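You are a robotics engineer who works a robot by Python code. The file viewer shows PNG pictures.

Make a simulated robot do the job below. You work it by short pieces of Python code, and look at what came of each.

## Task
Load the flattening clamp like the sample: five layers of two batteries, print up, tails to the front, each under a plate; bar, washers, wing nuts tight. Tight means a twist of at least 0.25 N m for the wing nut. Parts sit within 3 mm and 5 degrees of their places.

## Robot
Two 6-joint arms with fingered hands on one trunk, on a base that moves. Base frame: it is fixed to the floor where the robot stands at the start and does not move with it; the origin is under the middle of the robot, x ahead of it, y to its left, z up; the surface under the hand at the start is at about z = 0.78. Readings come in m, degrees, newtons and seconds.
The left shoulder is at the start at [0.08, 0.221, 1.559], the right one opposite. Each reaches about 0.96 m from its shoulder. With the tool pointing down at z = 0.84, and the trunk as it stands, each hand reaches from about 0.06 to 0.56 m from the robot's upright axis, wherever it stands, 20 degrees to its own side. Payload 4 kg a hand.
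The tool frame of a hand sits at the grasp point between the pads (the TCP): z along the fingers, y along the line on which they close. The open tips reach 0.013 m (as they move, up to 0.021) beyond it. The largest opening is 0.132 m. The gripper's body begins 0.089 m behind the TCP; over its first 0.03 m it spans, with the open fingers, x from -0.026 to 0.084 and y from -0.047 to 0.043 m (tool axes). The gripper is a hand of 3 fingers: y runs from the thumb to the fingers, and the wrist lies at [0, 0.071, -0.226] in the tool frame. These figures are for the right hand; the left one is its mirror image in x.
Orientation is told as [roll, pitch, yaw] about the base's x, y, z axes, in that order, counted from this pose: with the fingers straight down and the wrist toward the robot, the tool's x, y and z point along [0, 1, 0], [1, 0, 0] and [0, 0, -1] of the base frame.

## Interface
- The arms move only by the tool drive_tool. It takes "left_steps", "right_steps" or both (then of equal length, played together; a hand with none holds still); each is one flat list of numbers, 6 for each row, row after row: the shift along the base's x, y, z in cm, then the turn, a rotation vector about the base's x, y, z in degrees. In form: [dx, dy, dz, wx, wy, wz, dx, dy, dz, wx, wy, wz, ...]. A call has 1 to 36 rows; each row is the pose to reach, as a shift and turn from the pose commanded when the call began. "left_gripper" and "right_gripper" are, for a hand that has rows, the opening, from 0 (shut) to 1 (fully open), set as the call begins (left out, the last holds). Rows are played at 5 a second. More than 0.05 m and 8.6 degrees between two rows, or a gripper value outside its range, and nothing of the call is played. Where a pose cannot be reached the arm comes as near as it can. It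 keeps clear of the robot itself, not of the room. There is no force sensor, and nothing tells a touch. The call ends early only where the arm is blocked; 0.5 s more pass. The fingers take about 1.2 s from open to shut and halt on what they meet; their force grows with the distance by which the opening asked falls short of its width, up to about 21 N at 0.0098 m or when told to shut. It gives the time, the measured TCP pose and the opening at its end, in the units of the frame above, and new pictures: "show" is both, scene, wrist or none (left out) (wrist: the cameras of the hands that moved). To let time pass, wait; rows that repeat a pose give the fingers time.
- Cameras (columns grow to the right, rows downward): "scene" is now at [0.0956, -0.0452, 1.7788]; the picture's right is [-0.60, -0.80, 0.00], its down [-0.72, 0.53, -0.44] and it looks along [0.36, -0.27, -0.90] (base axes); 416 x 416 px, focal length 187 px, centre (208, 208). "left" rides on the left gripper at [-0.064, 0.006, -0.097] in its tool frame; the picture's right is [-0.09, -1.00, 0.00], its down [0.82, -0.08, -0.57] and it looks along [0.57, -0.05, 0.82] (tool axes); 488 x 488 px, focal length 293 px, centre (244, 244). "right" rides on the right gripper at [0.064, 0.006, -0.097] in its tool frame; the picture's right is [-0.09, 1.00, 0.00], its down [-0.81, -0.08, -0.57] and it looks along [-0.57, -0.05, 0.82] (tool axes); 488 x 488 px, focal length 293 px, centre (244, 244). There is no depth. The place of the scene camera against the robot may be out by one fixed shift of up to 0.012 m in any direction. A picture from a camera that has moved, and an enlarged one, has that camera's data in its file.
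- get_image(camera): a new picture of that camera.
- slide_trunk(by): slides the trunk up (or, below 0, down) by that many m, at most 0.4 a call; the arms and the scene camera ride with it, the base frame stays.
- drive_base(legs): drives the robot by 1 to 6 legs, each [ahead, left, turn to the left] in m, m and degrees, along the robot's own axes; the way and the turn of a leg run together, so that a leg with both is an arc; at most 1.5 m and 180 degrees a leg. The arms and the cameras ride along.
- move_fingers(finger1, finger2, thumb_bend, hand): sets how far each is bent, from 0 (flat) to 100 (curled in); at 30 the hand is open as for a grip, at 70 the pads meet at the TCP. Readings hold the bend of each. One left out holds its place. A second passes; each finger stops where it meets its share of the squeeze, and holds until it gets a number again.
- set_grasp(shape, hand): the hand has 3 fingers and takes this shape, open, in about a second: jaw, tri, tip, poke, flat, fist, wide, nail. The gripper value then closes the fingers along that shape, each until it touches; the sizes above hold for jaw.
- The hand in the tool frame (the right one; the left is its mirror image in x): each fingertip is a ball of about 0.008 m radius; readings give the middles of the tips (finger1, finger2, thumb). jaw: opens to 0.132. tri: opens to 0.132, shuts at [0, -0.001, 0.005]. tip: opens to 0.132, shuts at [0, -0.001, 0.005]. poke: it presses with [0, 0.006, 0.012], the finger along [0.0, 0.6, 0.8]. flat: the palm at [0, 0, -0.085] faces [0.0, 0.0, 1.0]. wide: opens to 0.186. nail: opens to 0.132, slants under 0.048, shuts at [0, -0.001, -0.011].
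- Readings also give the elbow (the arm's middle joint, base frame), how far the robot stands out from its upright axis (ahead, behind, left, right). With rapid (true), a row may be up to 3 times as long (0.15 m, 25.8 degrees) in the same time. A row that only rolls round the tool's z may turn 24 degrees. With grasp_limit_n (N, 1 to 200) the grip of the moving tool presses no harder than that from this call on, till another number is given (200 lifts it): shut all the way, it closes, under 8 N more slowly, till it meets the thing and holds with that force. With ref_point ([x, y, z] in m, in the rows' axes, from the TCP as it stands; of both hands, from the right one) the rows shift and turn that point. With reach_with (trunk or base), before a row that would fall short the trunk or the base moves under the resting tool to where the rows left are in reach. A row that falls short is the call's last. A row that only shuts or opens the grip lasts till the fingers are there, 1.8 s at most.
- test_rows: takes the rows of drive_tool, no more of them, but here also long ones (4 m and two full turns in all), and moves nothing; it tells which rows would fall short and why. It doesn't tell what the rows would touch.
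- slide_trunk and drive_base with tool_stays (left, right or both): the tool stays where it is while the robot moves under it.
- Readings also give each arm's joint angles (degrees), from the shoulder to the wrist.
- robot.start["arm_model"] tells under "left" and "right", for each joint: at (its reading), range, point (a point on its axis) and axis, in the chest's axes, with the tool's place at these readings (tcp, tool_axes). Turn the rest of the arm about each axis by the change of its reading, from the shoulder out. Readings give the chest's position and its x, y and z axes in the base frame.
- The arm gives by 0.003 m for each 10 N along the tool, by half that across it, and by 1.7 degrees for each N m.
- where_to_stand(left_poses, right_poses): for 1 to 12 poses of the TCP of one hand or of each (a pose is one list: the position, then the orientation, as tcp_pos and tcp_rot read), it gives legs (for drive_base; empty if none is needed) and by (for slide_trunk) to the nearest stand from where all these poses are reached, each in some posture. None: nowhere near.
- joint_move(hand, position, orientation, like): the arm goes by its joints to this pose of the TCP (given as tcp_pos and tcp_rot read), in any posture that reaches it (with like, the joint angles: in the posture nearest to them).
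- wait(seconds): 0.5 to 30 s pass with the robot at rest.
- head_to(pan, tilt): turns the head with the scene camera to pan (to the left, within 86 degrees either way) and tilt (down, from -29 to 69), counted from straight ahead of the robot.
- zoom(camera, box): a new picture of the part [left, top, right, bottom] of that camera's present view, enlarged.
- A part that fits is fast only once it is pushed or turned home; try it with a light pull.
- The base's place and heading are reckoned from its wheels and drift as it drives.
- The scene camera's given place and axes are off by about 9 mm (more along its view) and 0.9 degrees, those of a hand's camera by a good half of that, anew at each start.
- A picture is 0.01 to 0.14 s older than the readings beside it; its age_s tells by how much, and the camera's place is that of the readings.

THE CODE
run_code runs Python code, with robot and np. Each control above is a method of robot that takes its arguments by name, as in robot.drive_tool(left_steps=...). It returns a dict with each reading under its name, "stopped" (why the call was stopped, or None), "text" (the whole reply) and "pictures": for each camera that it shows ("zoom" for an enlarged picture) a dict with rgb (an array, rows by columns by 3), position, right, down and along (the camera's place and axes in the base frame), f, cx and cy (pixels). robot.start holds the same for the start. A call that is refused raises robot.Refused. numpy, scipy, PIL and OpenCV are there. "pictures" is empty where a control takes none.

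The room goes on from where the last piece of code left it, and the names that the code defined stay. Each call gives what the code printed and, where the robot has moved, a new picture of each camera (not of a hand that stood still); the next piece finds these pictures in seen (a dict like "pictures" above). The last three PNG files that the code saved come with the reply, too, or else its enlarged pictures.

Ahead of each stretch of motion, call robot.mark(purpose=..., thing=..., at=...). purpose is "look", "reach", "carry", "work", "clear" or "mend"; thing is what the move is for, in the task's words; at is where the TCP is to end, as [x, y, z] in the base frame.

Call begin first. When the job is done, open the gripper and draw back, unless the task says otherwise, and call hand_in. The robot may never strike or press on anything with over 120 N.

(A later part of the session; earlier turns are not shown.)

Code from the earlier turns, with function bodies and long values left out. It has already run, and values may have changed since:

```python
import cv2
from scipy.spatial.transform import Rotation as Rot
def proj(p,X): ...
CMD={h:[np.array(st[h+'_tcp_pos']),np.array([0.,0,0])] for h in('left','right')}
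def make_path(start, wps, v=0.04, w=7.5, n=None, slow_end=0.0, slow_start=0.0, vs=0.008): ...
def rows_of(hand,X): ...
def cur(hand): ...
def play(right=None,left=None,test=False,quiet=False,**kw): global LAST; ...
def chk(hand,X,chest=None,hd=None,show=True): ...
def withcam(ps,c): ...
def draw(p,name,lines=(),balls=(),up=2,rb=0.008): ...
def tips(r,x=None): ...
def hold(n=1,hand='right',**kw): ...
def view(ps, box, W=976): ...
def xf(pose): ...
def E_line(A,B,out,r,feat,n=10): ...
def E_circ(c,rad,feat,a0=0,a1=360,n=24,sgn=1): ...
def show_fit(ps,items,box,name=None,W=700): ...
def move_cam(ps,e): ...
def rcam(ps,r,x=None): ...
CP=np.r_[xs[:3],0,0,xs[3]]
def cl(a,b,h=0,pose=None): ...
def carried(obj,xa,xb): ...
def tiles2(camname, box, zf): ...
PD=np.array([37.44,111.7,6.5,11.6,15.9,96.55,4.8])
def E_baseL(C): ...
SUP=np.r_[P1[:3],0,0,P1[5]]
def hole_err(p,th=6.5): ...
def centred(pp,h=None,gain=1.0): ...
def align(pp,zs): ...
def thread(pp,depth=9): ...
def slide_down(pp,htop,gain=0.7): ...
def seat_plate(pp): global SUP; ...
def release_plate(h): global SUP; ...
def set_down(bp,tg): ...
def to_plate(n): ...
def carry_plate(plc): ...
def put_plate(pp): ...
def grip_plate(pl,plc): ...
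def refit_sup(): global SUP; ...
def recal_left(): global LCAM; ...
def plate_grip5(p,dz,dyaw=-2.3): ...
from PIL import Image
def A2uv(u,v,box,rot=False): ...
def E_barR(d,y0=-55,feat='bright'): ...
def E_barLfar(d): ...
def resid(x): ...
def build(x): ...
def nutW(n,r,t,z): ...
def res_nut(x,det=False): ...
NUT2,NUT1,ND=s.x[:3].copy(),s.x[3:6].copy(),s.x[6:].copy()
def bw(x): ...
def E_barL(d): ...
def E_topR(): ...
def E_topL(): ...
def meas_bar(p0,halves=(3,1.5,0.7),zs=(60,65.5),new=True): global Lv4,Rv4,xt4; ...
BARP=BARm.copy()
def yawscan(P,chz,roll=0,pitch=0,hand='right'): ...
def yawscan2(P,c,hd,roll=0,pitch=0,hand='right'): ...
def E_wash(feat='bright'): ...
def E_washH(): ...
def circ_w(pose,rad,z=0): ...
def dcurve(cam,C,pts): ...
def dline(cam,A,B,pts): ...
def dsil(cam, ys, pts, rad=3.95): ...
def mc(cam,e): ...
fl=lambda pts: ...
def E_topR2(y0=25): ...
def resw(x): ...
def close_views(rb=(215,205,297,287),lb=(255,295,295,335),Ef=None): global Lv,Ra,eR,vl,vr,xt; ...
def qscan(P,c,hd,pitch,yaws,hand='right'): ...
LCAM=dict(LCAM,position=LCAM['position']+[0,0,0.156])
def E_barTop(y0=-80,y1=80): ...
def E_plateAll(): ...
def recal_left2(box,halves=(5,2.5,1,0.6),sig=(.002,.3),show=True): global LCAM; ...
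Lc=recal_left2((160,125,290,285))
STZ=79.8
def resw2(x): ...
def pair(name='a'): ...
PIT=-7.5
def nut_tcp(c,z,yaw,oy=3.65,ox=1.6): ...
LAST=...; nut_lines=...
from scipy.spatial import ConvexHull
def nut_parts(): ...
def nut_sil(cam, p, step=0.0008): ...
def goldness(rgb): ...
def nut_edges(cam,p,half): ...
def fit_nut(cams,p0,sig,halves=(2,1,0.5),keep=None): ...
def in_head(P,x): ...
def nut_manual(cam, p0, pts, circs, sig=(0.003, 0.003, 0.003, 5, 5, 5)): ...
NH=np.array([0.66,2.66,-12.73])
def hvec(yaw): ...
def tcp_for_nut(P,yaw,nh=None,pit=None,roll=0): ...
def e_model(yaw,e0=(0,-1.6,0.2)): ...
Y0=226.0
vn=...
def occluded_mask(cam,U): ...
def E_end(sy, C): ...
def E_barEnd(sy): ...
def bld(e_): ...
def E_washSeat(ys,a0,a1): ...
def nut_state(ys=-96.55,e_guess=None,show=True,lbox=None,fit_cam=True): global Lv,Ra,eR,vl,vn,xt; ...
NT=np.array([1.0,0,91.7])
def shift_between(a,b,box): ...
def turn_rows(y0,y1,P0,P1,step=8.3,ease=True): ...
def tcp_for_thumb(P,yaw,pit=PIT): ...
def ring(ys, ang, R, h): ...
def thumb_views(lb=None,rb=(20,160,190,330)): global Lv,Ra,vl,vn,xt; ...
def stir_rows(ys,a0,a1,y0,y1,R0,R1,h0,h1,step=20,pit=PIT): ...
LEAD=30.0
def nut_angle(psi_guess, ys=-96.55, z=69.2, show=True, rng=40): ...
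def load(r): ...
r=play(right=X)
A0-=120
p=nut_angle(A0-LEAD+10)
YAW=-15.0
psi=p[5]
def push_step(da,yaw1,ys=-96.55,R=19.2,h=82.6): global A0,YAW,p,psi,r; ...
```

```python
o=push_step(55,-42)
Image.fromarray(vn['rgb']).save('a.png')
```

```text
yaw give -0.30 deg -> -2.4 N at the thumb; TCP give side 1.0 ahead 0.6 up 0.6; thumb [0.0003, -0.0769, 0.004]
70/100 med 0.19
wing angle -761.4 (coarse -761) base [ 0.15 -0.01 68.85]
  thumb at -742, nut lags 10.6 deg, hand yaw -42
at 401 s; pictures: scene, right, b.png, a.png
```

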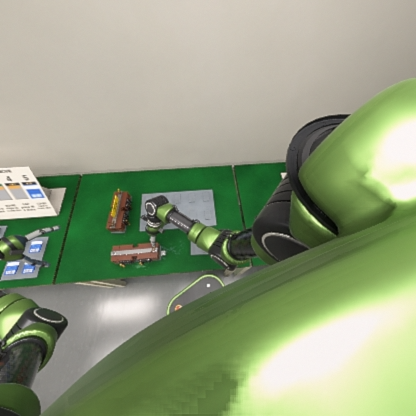

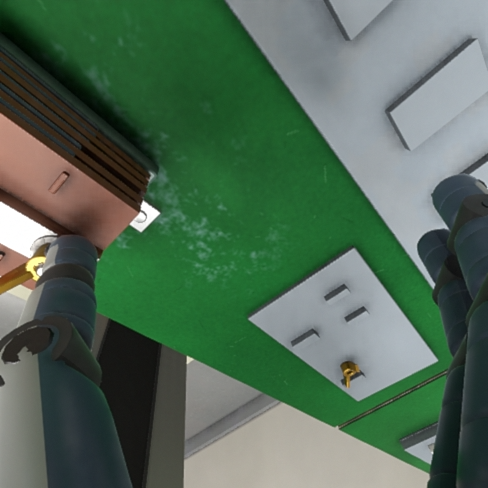

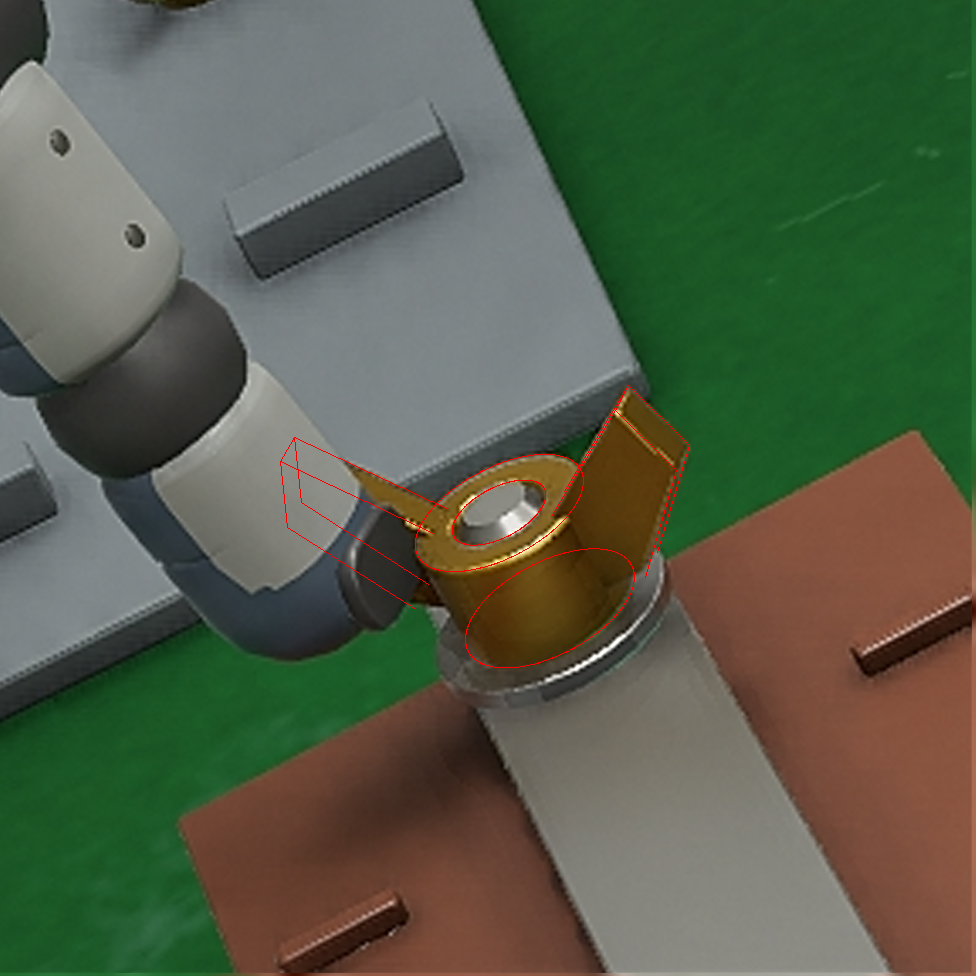

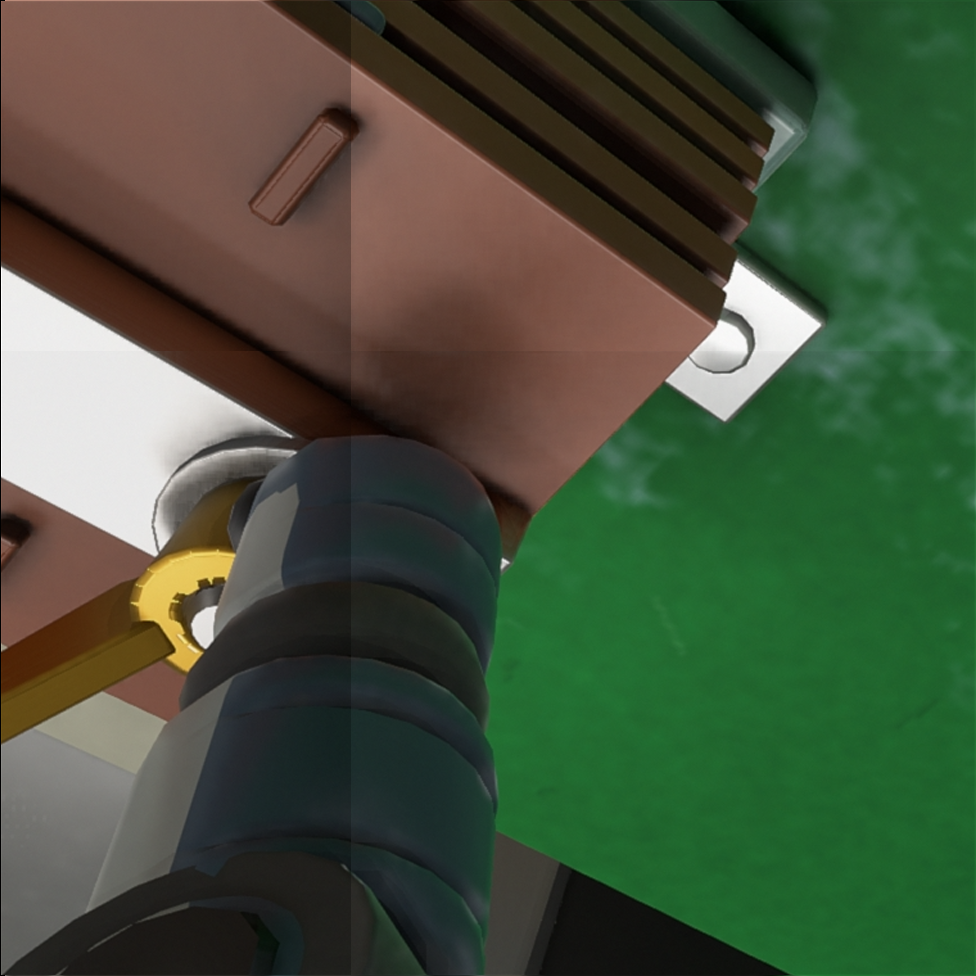

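```python
print(LAST['right_tcp_pos'],LAST['right_tcp_rot'],cur('right'))
o=push_step(25,YAW)
print(LAST['right_tcp_pos'],LAST['right_tcp_rot'],cur('right'),LAST['right_bend'])
Image.fromarray(vn['rgb']).save('a.png')
```

```text
[0.3793, -0.2383, 0.8941] [0.1, -7.6, -42.3] [  0.37814551  -0.23861238   0.89348521   0.          -7.5        -42.        ]
yaw give -0.60 deg -> -4.8 N at the thumb; TCP give side 1.6 ahead -0.8 up 0.0; thumb [0.0009, -0.0733, 0.0031]
59/87 med 0.11
wing angle -792.4 (coarse -792) base [-0.12 -0.01 68.56]
  thumb at -767, nut lags 4.6 deg, hand yaw -42
[0.3739, -0.2437, 0.8935] [0.2, -7.8, -42.6] [  0.37343795  -0.24546193   0.89348521   0.          -7.5        -42.        ] [30.0, 30.0, 31.0]
at 402 s; pictures: scene, right, b.png, a.png
```

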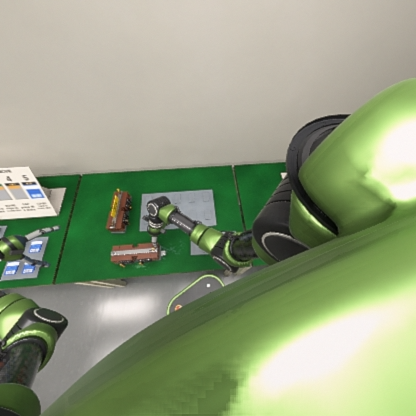

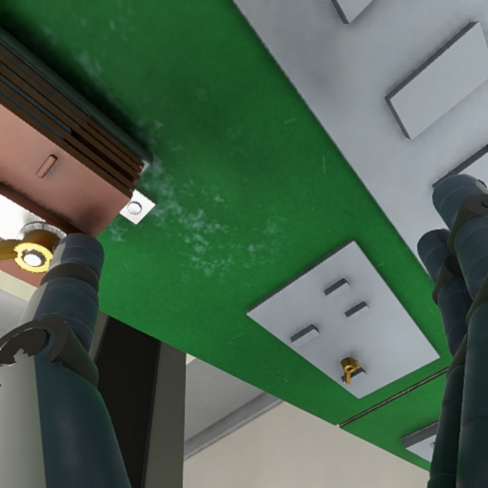

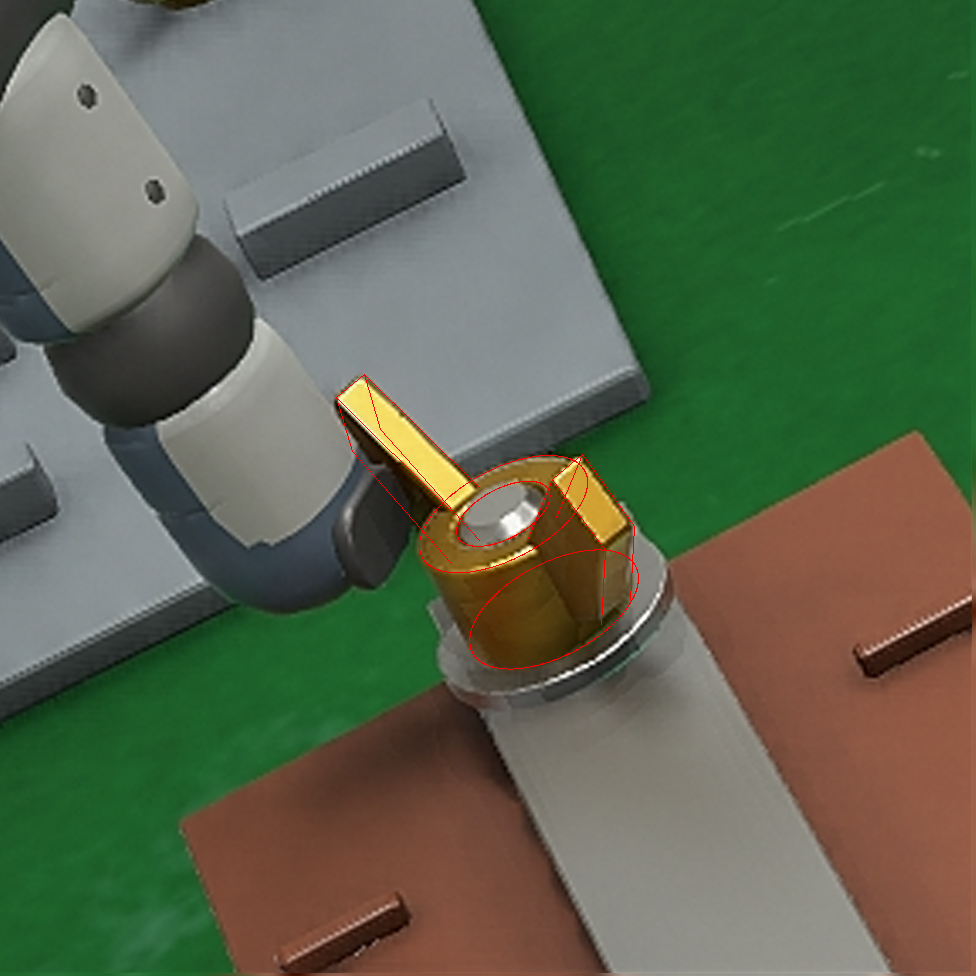

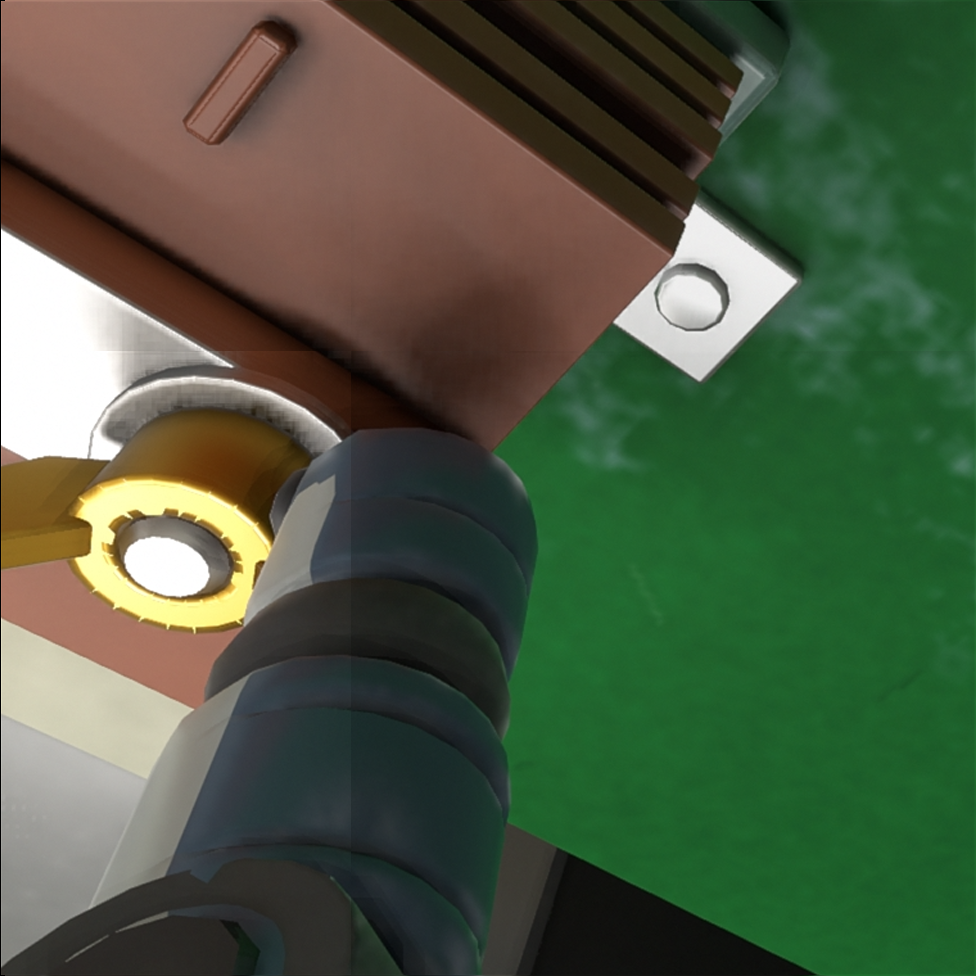

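```python
Ln=withcam(tiles2('left',(160,125,290,285),6),LCAM)
b=(185,140,255,225)
A=view(Lc,b,W=600); B=view(Ln,b,W=600)
I=Image.new('RGB',(1200,A['rgb'].shape[0])); I.paste(Image.fromarray(A['rgb']).rotate(180),(0,0)); I.paste(Image.fromarray(B['rgb']).rotate(180),(600,0)); I.save('a.png')
def track(Pw,L0,L1,half=7):
    u,v=proj(L0[0],Pw); bx=(u-half-3,v-half-3,u+half+3,v+half+3); k=20
    a=cv2.cvtColor(view(L0,bx,W=int(k*2*(half+3)))['rgb'],cv2.COLOR_RGB2GRAY).astype(np.float32); c=cv2.cvtColor(view(L1,bx,W=int(k*2*(half+3)))['rgb'],cv2.COLOR_RGB2GRAY).astype(np.float32)
    f=lambda im:cv2.GaussianBlur(im,(0,0),3)-cv2.GaussianBlur(im,(0,0),15)
    M=cv2.matchTemplate(f(c),f(a)[3*k:-3*k,3*k:-3*k],cv2.TM_CCOEFF_NORMED); j,i=np.unravel_index(M.argmax(),M.shape)
    d=np.array([i,j])/k-3; J=np.array([proj(L0[0],Pw+(cl(*e_)-cl(0,0,0)))-proj(L0[0],Pw) for e_ in ((1,0,0),(0,0,1))]).T
    return np.linalg.solve(J,d).round(2),round(float(M.max()),2)
for nm,P in (('bracket',cl(0,124,-13)),('base corner',cl(37,116,-2)),('bar left end',cl(0,111,64)),('washer',cl(0,104,69)),('stud tip',cl(0,96.5,79)),('plate corner LB',cl(37,111,57)),('plate corner LF',cl(-37,111,57)),('rib LB',cl(28,78,61)),('rib mid',cl(28,14,61)),('rib RB',cl(28,-78,61)),('rib RF',cl(-28,-78,61)),('plate corner RF',cl(-37,-111,59))):
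    print(nm,track(P,Lc,Ln,half=5))
```

```text
bracket (array([0.07, 0.93]), 0.97)
base corner (array([-0.03,  0.85]), 0.98)
bar left end (array([0.22, 1.23]), 1.0)
washer (array([0.11, 1.14]), 0.96)
stud tip (array([0.09, 0.81]), 0.96)
plate corner LB (array([0.09, 1.22]), 0.99)
plate corner LF (array([0.2 , 0.91]), 0.89)
rib LB (array([0.22, 0.99]), 0.99)
rib mid (array([0.16, 0.54]), 0.99)
rib RB (array([ 0.04, -0.09]), 0.98)
rib RF (array([ 0.23, -0.08]), 0.99)
plate corner RF (array([ 0.2 , -0.23]), 0.97)
at 402 s; pictures: a.png
```

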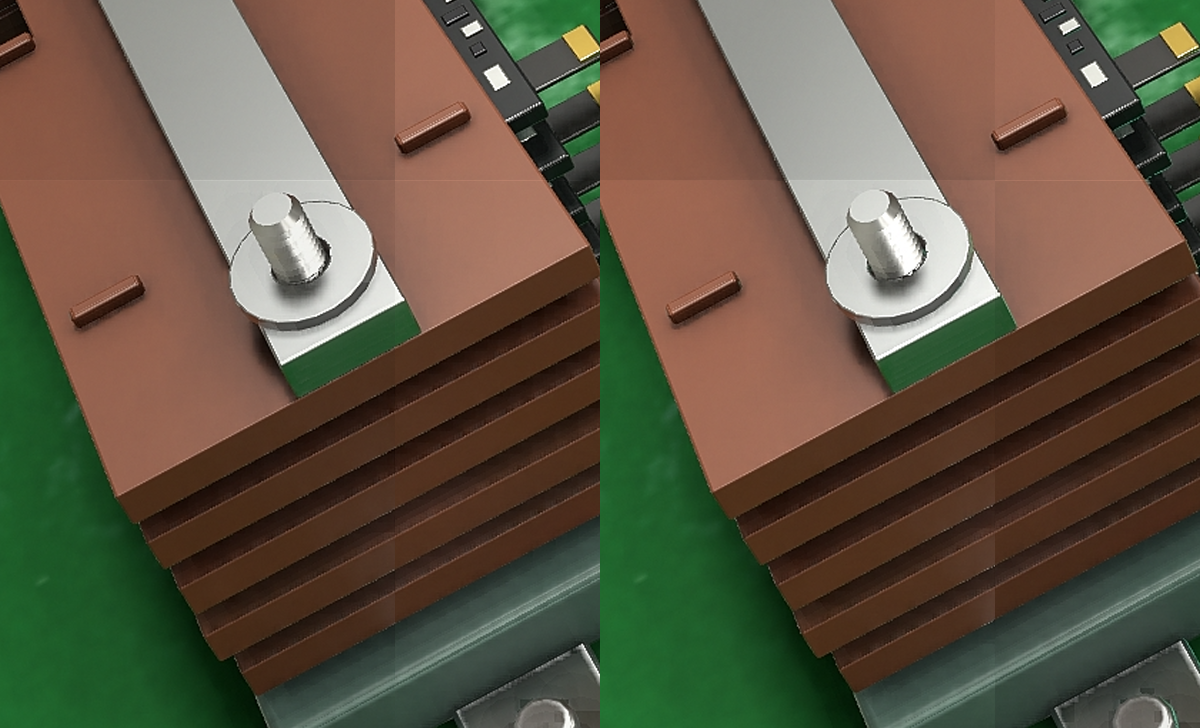

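```python
PSI_R=psi
x=cur('right'); print(x)
Y3=NUT2[2]+90
N2p=NUT2[:2]+[-0.001,0.0005]
Hh=nut_tcp(N2p,0.826,Y3,oy=2.9,ox=0.5)
hx,hy=hvec(x[5])
w1=x.copy(); w1[:3]+=hx*0.004+[0,0,0.02]
w2=np.r_[0.345,-0.32,0.915,0,-14,-8]
w3=np.r_[0.30,-0.42,0.875,0,-17,55]
w4=np.r_[0.274,-0.51,0.842,0,-9,Y3-12]
X=make_path(x,[w1,w2,w3,w4,Hh],v=0.035,w=8.2,slow_start=0.003,slow_end=0.003,vs=0.007); m=chk('right',X); print(len(X))
print(np.c_[X[:,:3],X[:,5]].round(3).tolist())
G=Hh.copy(); G[2]=0.80
print(robot.test_rows(right_steps=rows_of('right',np.vstack([X,G])))['text'])
```

```text
[  0.37343795  -0.24546193   0.89348521   0.          -7.5        -42.        ]
right [28, 27, 24, 20, 16, 13, 11, 8, 7, 7, 8, 9, 10, 13, 15, 18, 21, 24, 27, 31, 36, 39, 39, 38, 38] last q [  4 -28   0  94 -36 -62 -89]
25
[[0.374, -0.245, 0.896, -42.0], [0.375, -0.243, 0.903, -42.0], [0.374, -0.247, 0.914, -40.072], [0.367, -0.266, 0.915, -32.173], [0.359, -0.285, 0.915, -24.237], [0.352, -0.303, 0.915, -16.258], [0.345, -0.32, 0.915, -8.218], [0.339, -0.334, 0.914, -0.134], [0.332, -0.348, 0.91, 7.955], [0.326, -0.361, 0.905, 16.05], [0.32, -0.374, 0.899, 24.148], [0.314, -0.386, 0.892, 32.25], [0.309, -0.398, 0.885, 40.356], [0.304, -0.41, 0.879, 48.465], [0.299, -0.422, 0.874, 56.575], [0.295, -0.435, 0.87, 64.674], [0.291, -0.448, 0.866, 72.742], [0.287, -0.461, 0.862, 80.775], [0.284, -0.474, 0.858, 88.779], [0.28, -0.486, 0.854, 96.764], [0.277, -0.498, 0.849, 104.748], [0.274, -0.508, 0.843, 112.755], [0.272, -0.517, 0.835, 120.578], [0.271, -0.521, 0.828, 125.024], [0.271, -0.522, 0.826, 126.267]]
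every row is in reach
right fingertips at the last pose, as now bent (base frame): [[0.218, -0.47, 0.805], [0.237, -0.456, 0.805], [0.314, -0.581, 0.785]]
at 402 s; pictures: scene
```

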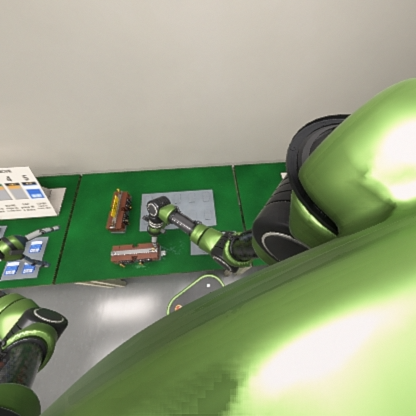

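```python
robot.mark(purpose='reach',thing='wing nut',at=[float(Hh[0]),float(Hh[1]),0.801])
r=play(right=X,right_gripper=0.023/0.132,grasp_limit_n=10); print(r['right_fingertips'],r['right_bend'])
Rv,xt=rcam(tiles2('right',(195,130,335,290),5),LAST); print(xt)
vn=view(Rv,(185,130,345,290))
best=None
g=goldness(np.asarray(vn['rgb']))>0.3
for dx in np.arange(-5,5.1,1):
    for dy in np.arange(-5,5.1,1):
        p=np.r_[N2p+[dx/1000,dy/1000],0.7885,0,0,NUT2[2]]; R_,t_=xf(p); M=np.zeros(g.shape,np.uint8)
        for V in nut_parts():
            U=proj(vn,V@R_.T+t_); cv2.fillConvexPoly(M,np.round(U[ConvexHull(U).vertices]).astype(np.int32),1)
        sc=(g&(M>0)).sum()
        if best is None or sc>best[0]: best=(sc,p)
pn=fit_nut([vn],best[1],[.002,.002,.001,.01,.01,3],halves=(1,0.5)); print(pn.round(4),in_head(pn[:3],xt))
draw(vn,'a',lines=nut_lines(pn),balls=tips(r,xt),up=1)
```

```text
right t 408.5 pos [ 0.2714 -0.5231  0.8265] rot [0.2, -7.6, 126.3] err mm [ 0.2 -1.1  0.5] deg [-0.04  0.22  0.06] w 0.0242 q [3.6, -27.8, 0.0, 94.4, -35.7, -62.8, -88.9] chest z 1.5797 stopped None
[[0.0114, 0.0199, 0.0044], [-0.0125, 0.0193, 0.0059], [0.0009, -0.0215, 0.0039]] [63.0, 63.0, 62.0]
[  0.27149166  -0.5228082    0.82624673   0.19373422  -7.55822575 126.24665413]
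102/129 med 0.12
[ 0.2727 -0.5207  0.7884 -0.0005 -0.0002 34.6262] [ -2.21   0.95 -37.88]
at 408 s; pictures: scene, right, a.png
```

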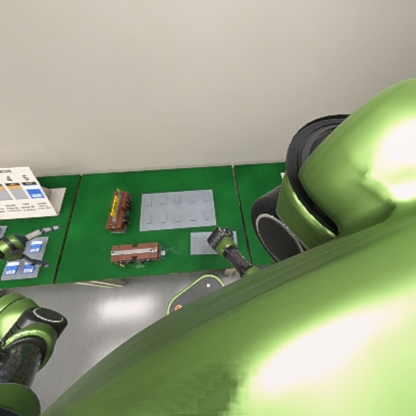

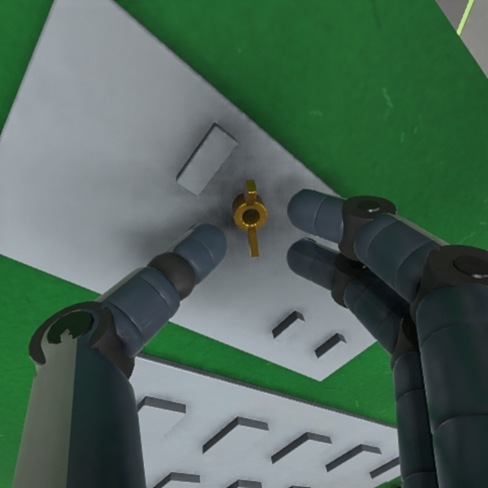

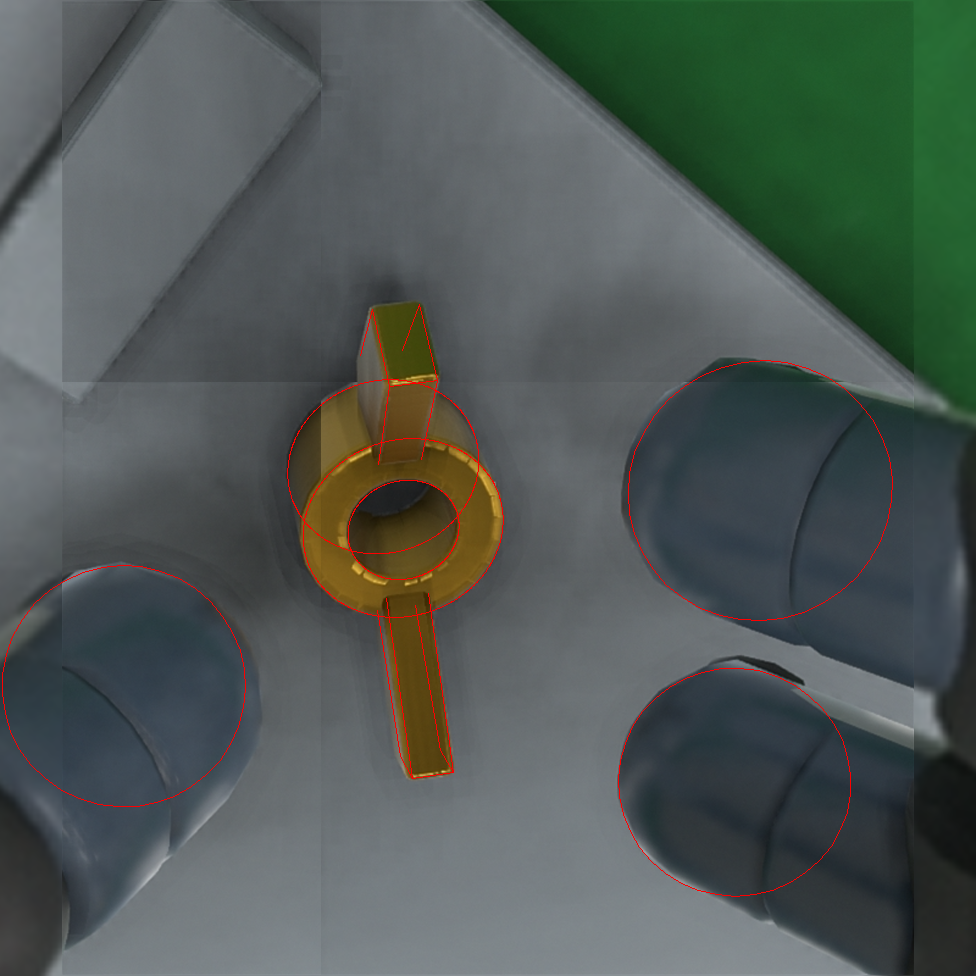

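```python
x=cur('right'); hx,hy=hvec(x[5]); G=x.copy(); G[:3]+=(-2.7*hx-1.9*hy)/1000; G[2]=x[2]-0.03788+0.0126
A=G.copy(); A[2]=0.819
X=make_path(x,[A,G],v=0.007,slow_end=0.005,vs=0.004); print(X[:,2].round(4))
robot.mark(purpose='reach',thing='wing nut',at=[float(v) for v in G[:3]])
r=play(right=X); print(r['right_fingertips'],r['right_bend'])
Rv,xt=rcam(tiles2('right',(195,170,335,310),5),LAST); vn=view(Rv,(195,170,335,310))
pn2=fit_nut([vn],pn,[.002,.002,.001,.01,.01,3],halves=(2,1,0.5)); print(pn2.round(4),in_head(pn2[:3],xt))
draw(vn,'a',lines=nut_lines(pn2),balls=tips(r,xt),up=1)
```

```text
[0.8241 0.8182 0.8112 0.8057 0.8021 0.8007]
right t 410.0 pos [ 0.2756 -0.5219  0.8027] rot [0.2, -7.5, 126.1] err mm [1.1 0.1 2. ] deg [-0.12  0.16 -0.14] w 0.024 q [3.6, -25.4, 0.0, 88.5, -37.0, -60.0, -86.5] chest z 1.5798 stopped None
[[0.0114, 0.0199, 0.0044], [-0.0125, 0.0193, 0.0059], [0.0002, -0.0208, 0.0037]] [63.0, 63.0, 63.0]
102/131 med 0.10
[ 0.2727 -0.5212  0.7871 -0.0009 -0.0004 34.7168] [  1.35   2.32 -14.63]
at 410 s; pictures: scene, right, a.png
```

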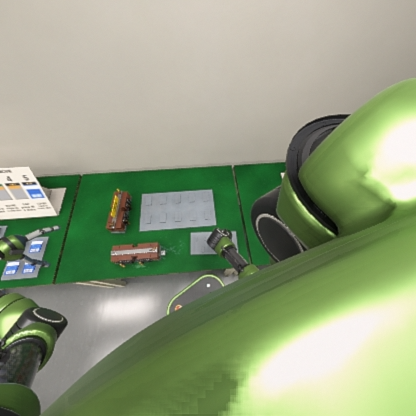

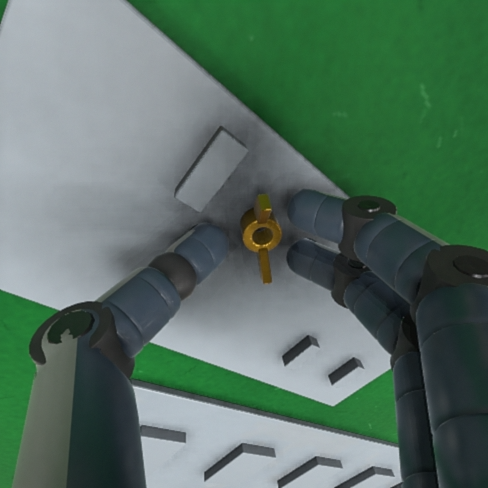

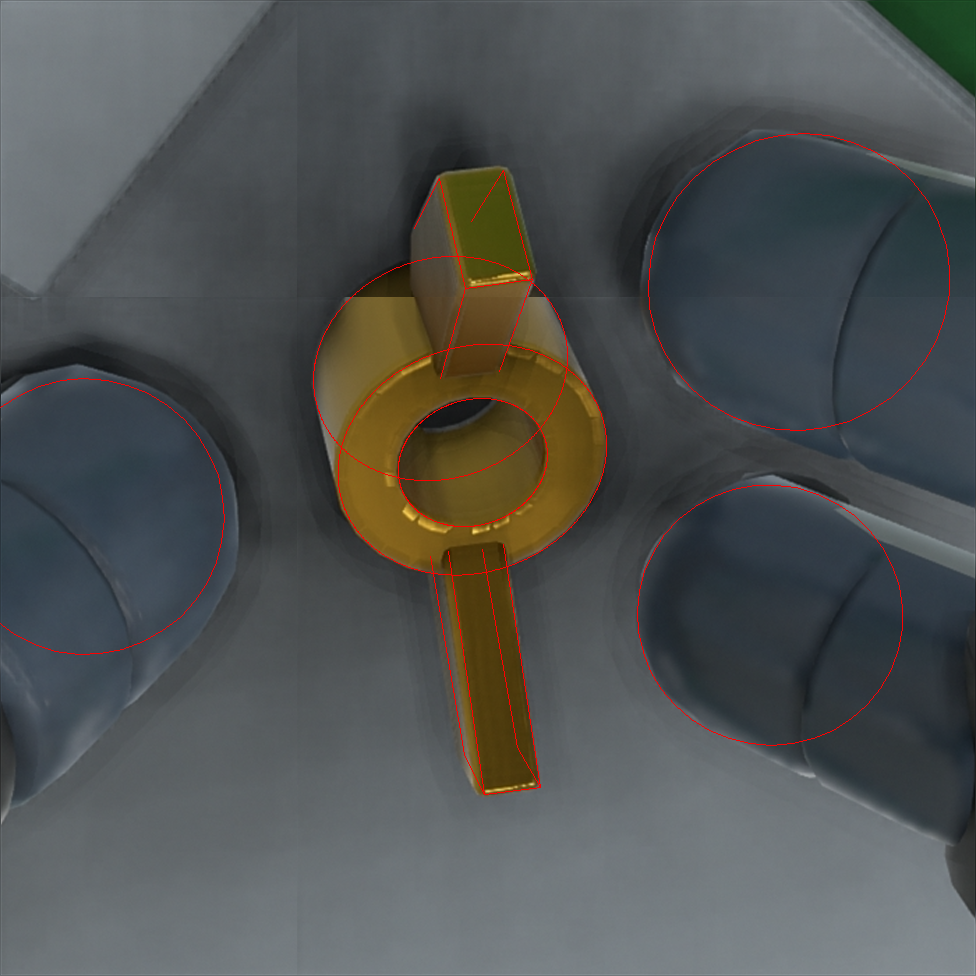

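```python
r=hold(1,right_gripper=0.0,grasp_limit_n=10); print(r['right_fingertips'],r['right_bend'])
Rv,xt=rcam(tiles2('right',(195,170,335,310),5),LAST); vn=view(Rv,(195,170,335,310))
hx,hy=hvec(xt[5]); pg=np.r_[xt[:3]+(hx*NH[0]+hy*NH[1]+[0,0,NH[2]])/1000,NT[0],NT[1],xt[5]+NT[2]]
draw(vn,'a',lines=nut_lines(pg),up=1)
```

```text
right t 411.5 pos [ 0.275  -0.5217  0.8009] rot [0.1, -7.5, 126.2] err mm [0.5 0.3 0.2] deg [-0.06  0.08 -0.05] w 0.0066 q [3.7, -25.4, 0.0, 88.4, -37.0, -59.8, -86.4] chest z 1.5797 stopped None
[[0.0124, 0.0122, 0.0041], [-0.0126, 0.0082, 0.0056], [-0.0005, -0.0122, 0.0046]] [68.0, 70.0, 68.0]
at 412 s; pictures: scene, right, a.png
```

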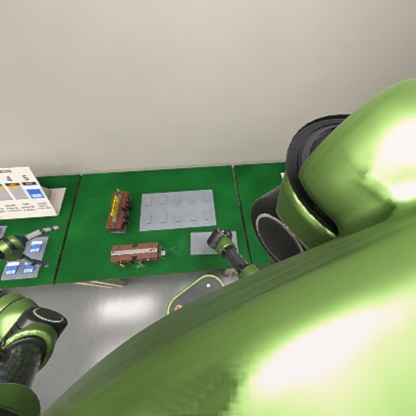

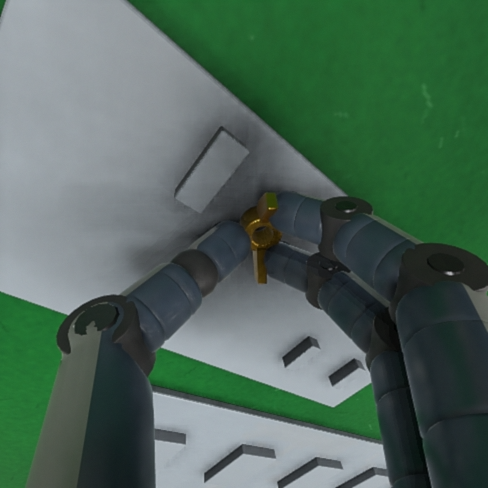

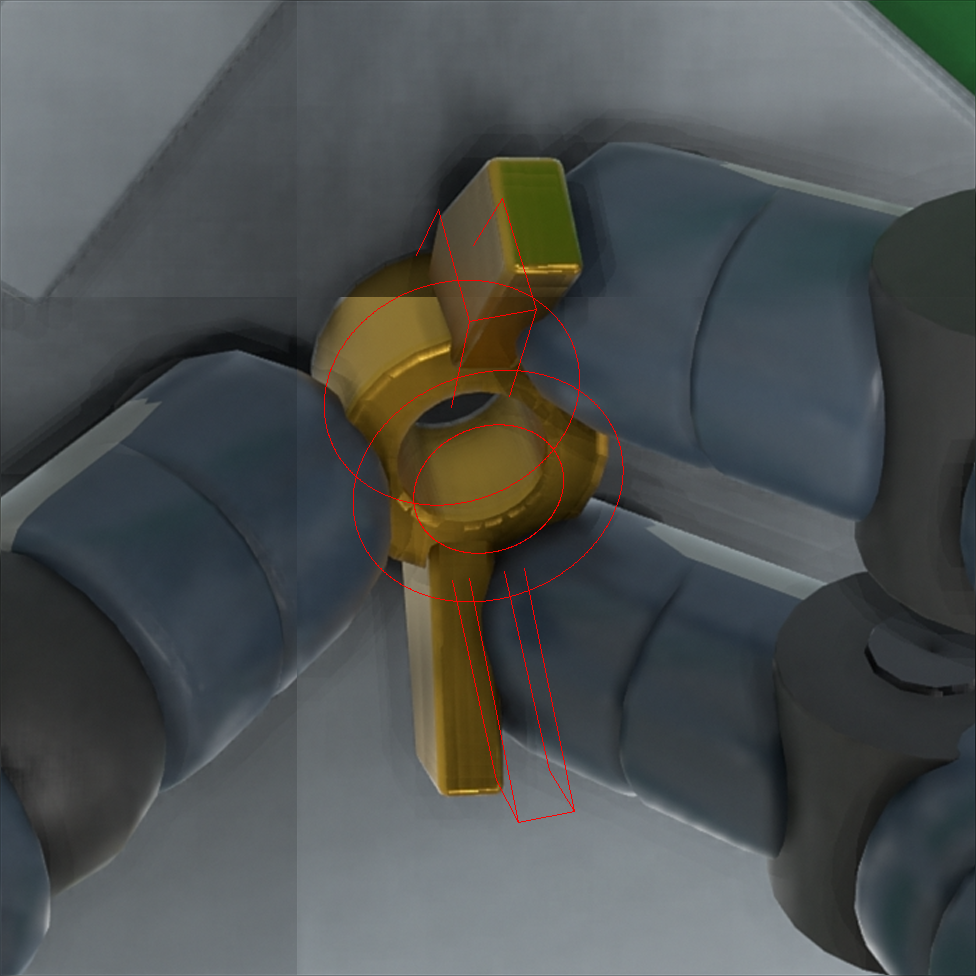

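```python
pa=nut_manual(vn,pg+[0,0,0,0,0,-10],[(1,'top',1,(516,274)),(1,'top',-1,(581,273)),(1,'out',1,(494,158)),(1,'out',-1,(560,158)),(-1,'top',1,(443,796)),(-1,'top',-1,(502,794)),(1,'in',1,(462,367))],
  [(ND[0],ND[1],[(609,445),(590,498),(385,372),(397,556)]),(ND[9],0,[(313,355),(345,295),(400,262)])])
print(pa.round(4),in_head(pa[:3],xt)); xa=xt.copy()
robot.mark(purpose='carry',thing='wing nut',at=[float(v) for v in cl(0,96.55,85)])
x=cur('right'); r=play(right=np.array([x+[0,0,dz,0,0,0] for dz in (0.003,0.010,0.017,0.021)])); print(r['right_fingertips'],r['right_bend'])
Rv,xt=rcam(tiles2('right',(195,170,335,310),5),LAST); vn=view(Rv,(195,170,335,310))
pb=carried(pa,xa,xt)
draw(vn,'a',lines=nut_lines(pb),up=1)
```

```text
[-0.5 -0.9  0.7 -0.4  0.   0.5  0.   0.9  0.1 -0.3 -0.1 -0.3 -2.1 -0.  -0.2 -0.8  0.5 -0.7  0.3 -0.1 -1.3 -0.5 -0.5 -0.2 -0.2 -0.  -0.3]
[  0.2717  -0.5222   0.788   -0.136   -0.083  206.632 ] [  2.68   2.21 -13.22]
right t 412.7 pos [ 0.2744 -0.5213  0.8211] rot [0.1, -7.6, 126.2] err mm [-0.1  0.7 -0.6] deg [ 0.02  0.14 -0.05] w 0.0059 q [3.7, -27.1, 0.0, 93.2, -35.9, -62.2, -88.6] chest z 1.5797 stopped None
[[0.0114, 0.0128, 0.0056], [-0.0126, 0.0082, 0.0056], [-0.0005, -0.0122, 0.0046]] [67.0, 70.0, 68.0]
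at 413 s; pictures: scene, right, a.png
```

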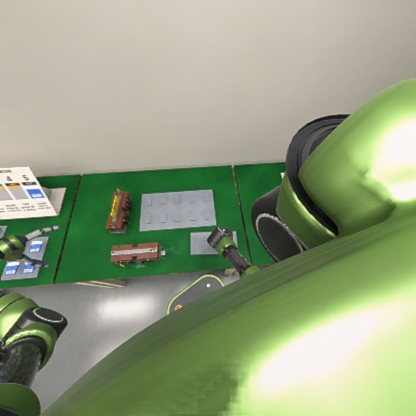

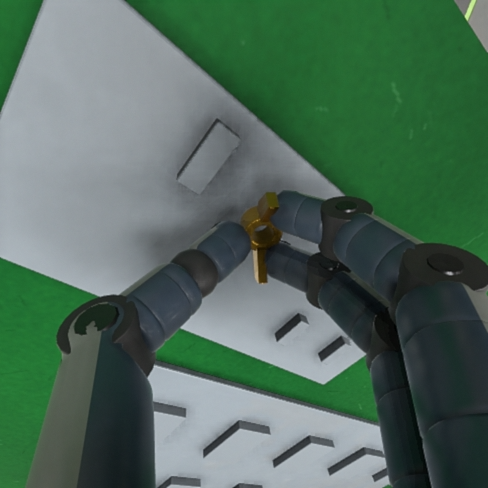

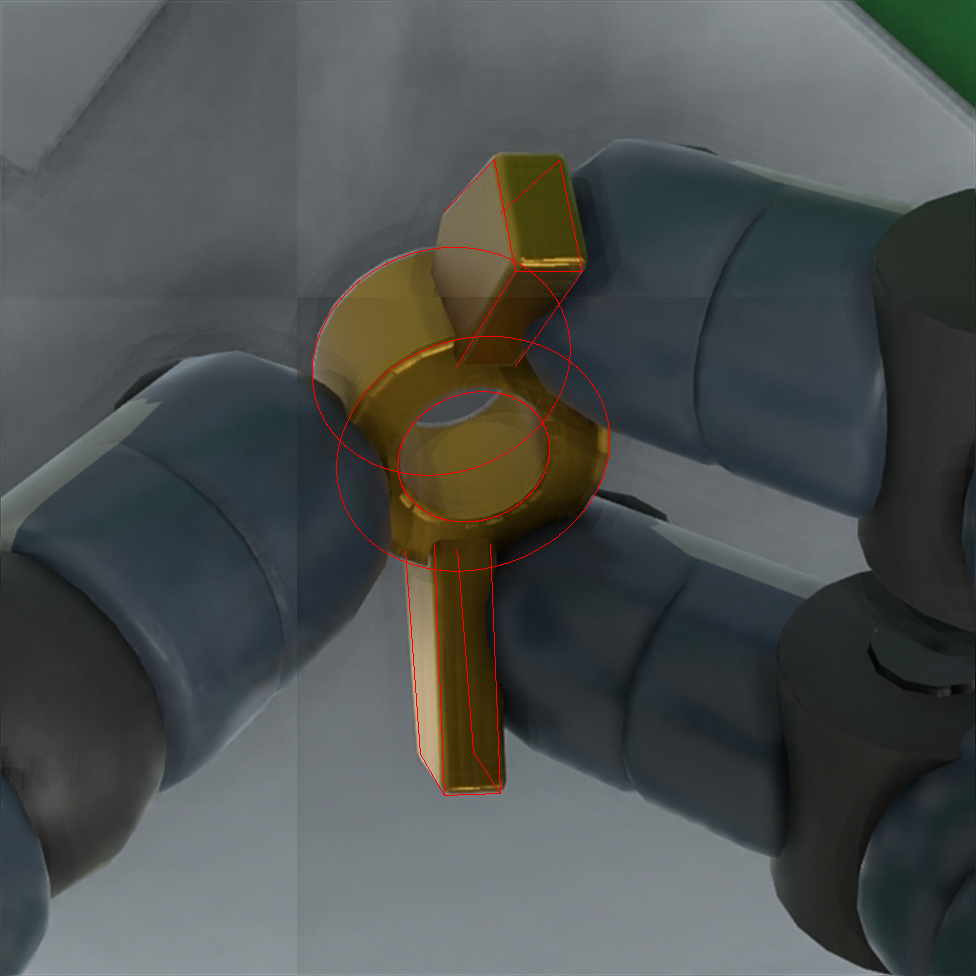

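```python
NH=np.array([2.8,2.3,-13.25]); NT=np.array([0.0,0.0,80.4])
H=tcp_for_nut(cl(0,-96.55,STZ+20)-np.array([-0.6,-0.2,1.0])/1000,Y0)
x=cur('right')
w1=np.r_[0.279,-0.47,0.865,0,PIT,142]
w2=np.r_[0.293,-0.33,0.908,0,PIT,185]
X=make_path(x,[w1,w2,H],v=0.032,w=8.2,slow_start=0.002,vs=0.008); print(len(X)); m=chk('right',X); print(np.c_[X[:,1:3],X[:,5]].round(3).tolist())
r=play(right=X,test=True)
if min(m)>=4 and 'fall short' not in r['text']:
    robot.mark(purpose='carry',thing='wing nut',at=[float(v) for v in cl(0,96.55,85)])
    r=play(right=X); print(r['right_fingertips'],r['right_bend'])
    b0=np.array(LAST['robot x, y, heading']); R0=dict(LAST)
    d=cl(0,96.55,0)-cl(0,-96.55,0); h=np.radians(b0[2])
    leg=[float(d[0]*np.cos(h)+d[1]*np.sin(h)),float(-d[0]*np.sin(h)+d[1]*np.cos(h)),0.0]; print(leg)
    LAST=robot.drive_base(legs=[leg]); b1=np.array(LAST['robot x, y, heading']); print(b0,b1,LAST['stopped'])
    for hnd in ('right','left'): print(hnd,R0[hnd+'_tcp_pos'],R0[hnd+'_tcp_rot'],LAST[hnd+'_tcp_pos'],LAST[hnd+'_tcp_rot'])
    print(LAST['chest position'],LAST['right_fingertips'])
```

```text
16
right [39, 39, 39, 39, 39, 41, 42, 43, 44, 46, 42, 36, 29, 22, 15, 12] last q [ -37    1    0   85  -10  -55 -160]
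[[-0.52, 0.824, 126.767], [-0.514, 0.83, 128.675], [-0.501, 0.843, 132.469], [-0.479, 0.86, 139.275], [-0.454, 0.873, 146.984], [-0.429, 0.884, 154.694], [-0.405, 0.893, 162.403], [-0.38, 0.9, 170.112], [-0.354, 0.905, 177.821], [-0.328, 0.908, 185.53], [-0.301, 0.909, 193.239], [-0.273, 0.91, 200.948], [-0.245, 0.911, 208.657], [-0.216, 0.912, 216.366], [-0.189, 0.912, 223.432], [-0.179, 0.912, 226.0]]
every row is in reach
right fingertips at the last pose, as now bent (base frame): [[0.306, -0.198, 0.909], [0.293, -0.177, 0.908], [0.315, -0.171, 0.907]]
right t 416.5 pos [ 0.3081 -0.179   0.912 ] rot [0.3, -7.6, -134.1] err mm [ 1.  -0.1  0.1] deg [-0.28 -0.14 -0.06] w 0.0064 q [-37.3, 1.0, 0.0, 85.5, -11.0, -55.5, -159.9] chest z 1.5793 stopped None
[[0.0122, 0.0119, 0.0056], [-0.0126, 0.0082, 0.0056], [-0.0005, -0.0122, 0.0046]] [68.0, 70.0, 68.0]
[0.09769900864135117, 0.1665608408675256, 0.0]
[-0.0661 -0.3844 25.2   ] [-0.0507 -0.1879 25.6   ] None
right [0.3081, -0.179, 0.912] [0.3, -7.6, -134.1] [0.3235, 0.0153, 0.9127] [0.2, -7.5, -133.5]
left [0.3398, 0.1759, 1.0575] [14.4, 24.1, 151.0] [0.3529, 0.372, 1.0597] [14.2, 24.2, 151.2]
[-0.047, -0.19, 1.5783] [[0.0122, 0.0119, 0.0056], [-0.0126, 0.0082, 0.0056], [-0.0005, -0.0122, 0.0046]]
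at 419 s; pictures: scene, right, left
```

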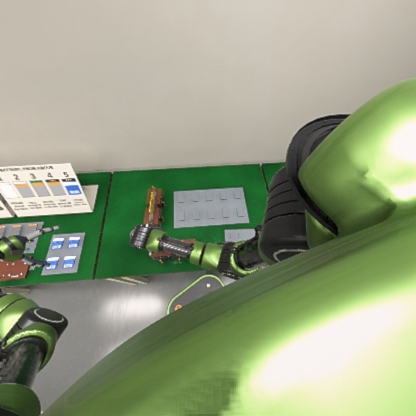

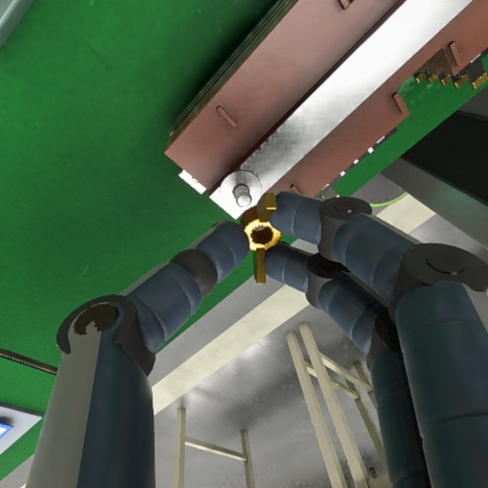

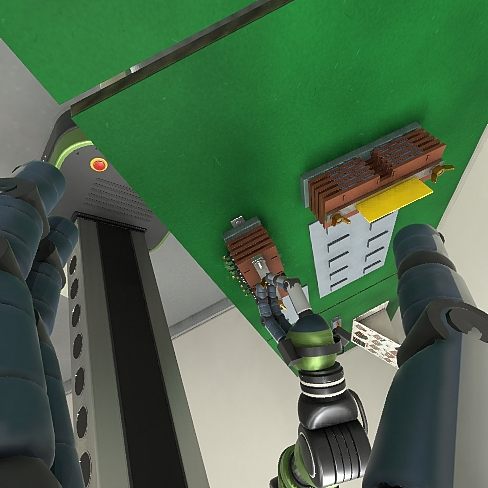

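```python
def rigid(dx,dy,dth,about):
    Rz=Rot.from_euler('z',dth,degrees=True).as_matrix(); a=np.r_[about,0]
    return Rz,a+[dx,dy,0]-Rz@a
Rz,tz=rigid(0.017,0.1922,0.4,b0[:2])
for hnd in ('right','left'):
    CMD[hnd][0]=Rz@CMD[hnd][0]+tz; CMD[hnd][1]=CMD[hnd][1]+[0,0,0.4]
LCAM=dict(position=Rz@LCAM['position']+tz,right=Rz@LCAM['right'],down=Rz@LCAM['down'],along=Rz@LCAM['along'])
print(cur('right'),LAST['right_tcp_pos'],cur('left'),LAST['left_tcp_pos'])
OLD=dict(CP=CP.copy(),SUP=SUP.copy(),BARP=BARP.copy())
Ra,xt=rcam(tiles2('right',(150,0,470,300),4),LAST); Ra=move_cam(Ra,np.zeros(6)); print(xt)
eR=np.array([-0.0006,-0.0002,0.001,0,0,0]); Rr=move_cam(Ra,eR)
hx_,hy_,th_=PD[:3]
def E_topfull():
    r=0.4; E=[]
    for sx in (1,-1): E+=[E_line([sx*(hx_-r),16,-r],[sx*(hx_-r),hy_-2,-r],[sx,0,.3],r,'any',16),E_line([sx*(hx_-r),-16,-r],[sx*(hx_-r),-60,-r],[sx,0,.3],r,'any',8),E_line([sx*(hx_-2),hy_-r,-r],[sx*16,hy_-r,-r],[0,1,.3],r,'any',8)]
    return E
items=[(E_topfull(),SUP),(E_barTop(-60,85),BARP),([E_circ([0,96.55,STZ],2.9,'any'),E_circ([0,96.55,69.2],10.66,'any',n=40)],CP)]
show_fit(Rr,items,(150,0,470,300),'a',W=976)
Ln=move_cam(withcam(tiles2('left',(215,205,310,330),6),LCAM),np.zeros(6))
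show_fit(Ln,[(E_baseL(Ln[0]['position']),CP),(E_plateAll(),SUP),(E_barTop(),BARP),items[2]],(215,205,310,330),W=740).rotate(180).save('b.png')
```

```text
[  0.32266859   0.01585575   0.91192875   0.          -7.5        226.4       ] [0.3235, 0.0153, 0.9127] [  0.35313657   0.3712036    1.05839095  14.34277765  23.98463609 151.49460944] [0.3529, 0.372, 1.0597]
[  0.32315831   0.01576753   0.91196635   0.1634041   -7.44768359 226.43876621]
at 419 s; pictures: a.png, b.png
```

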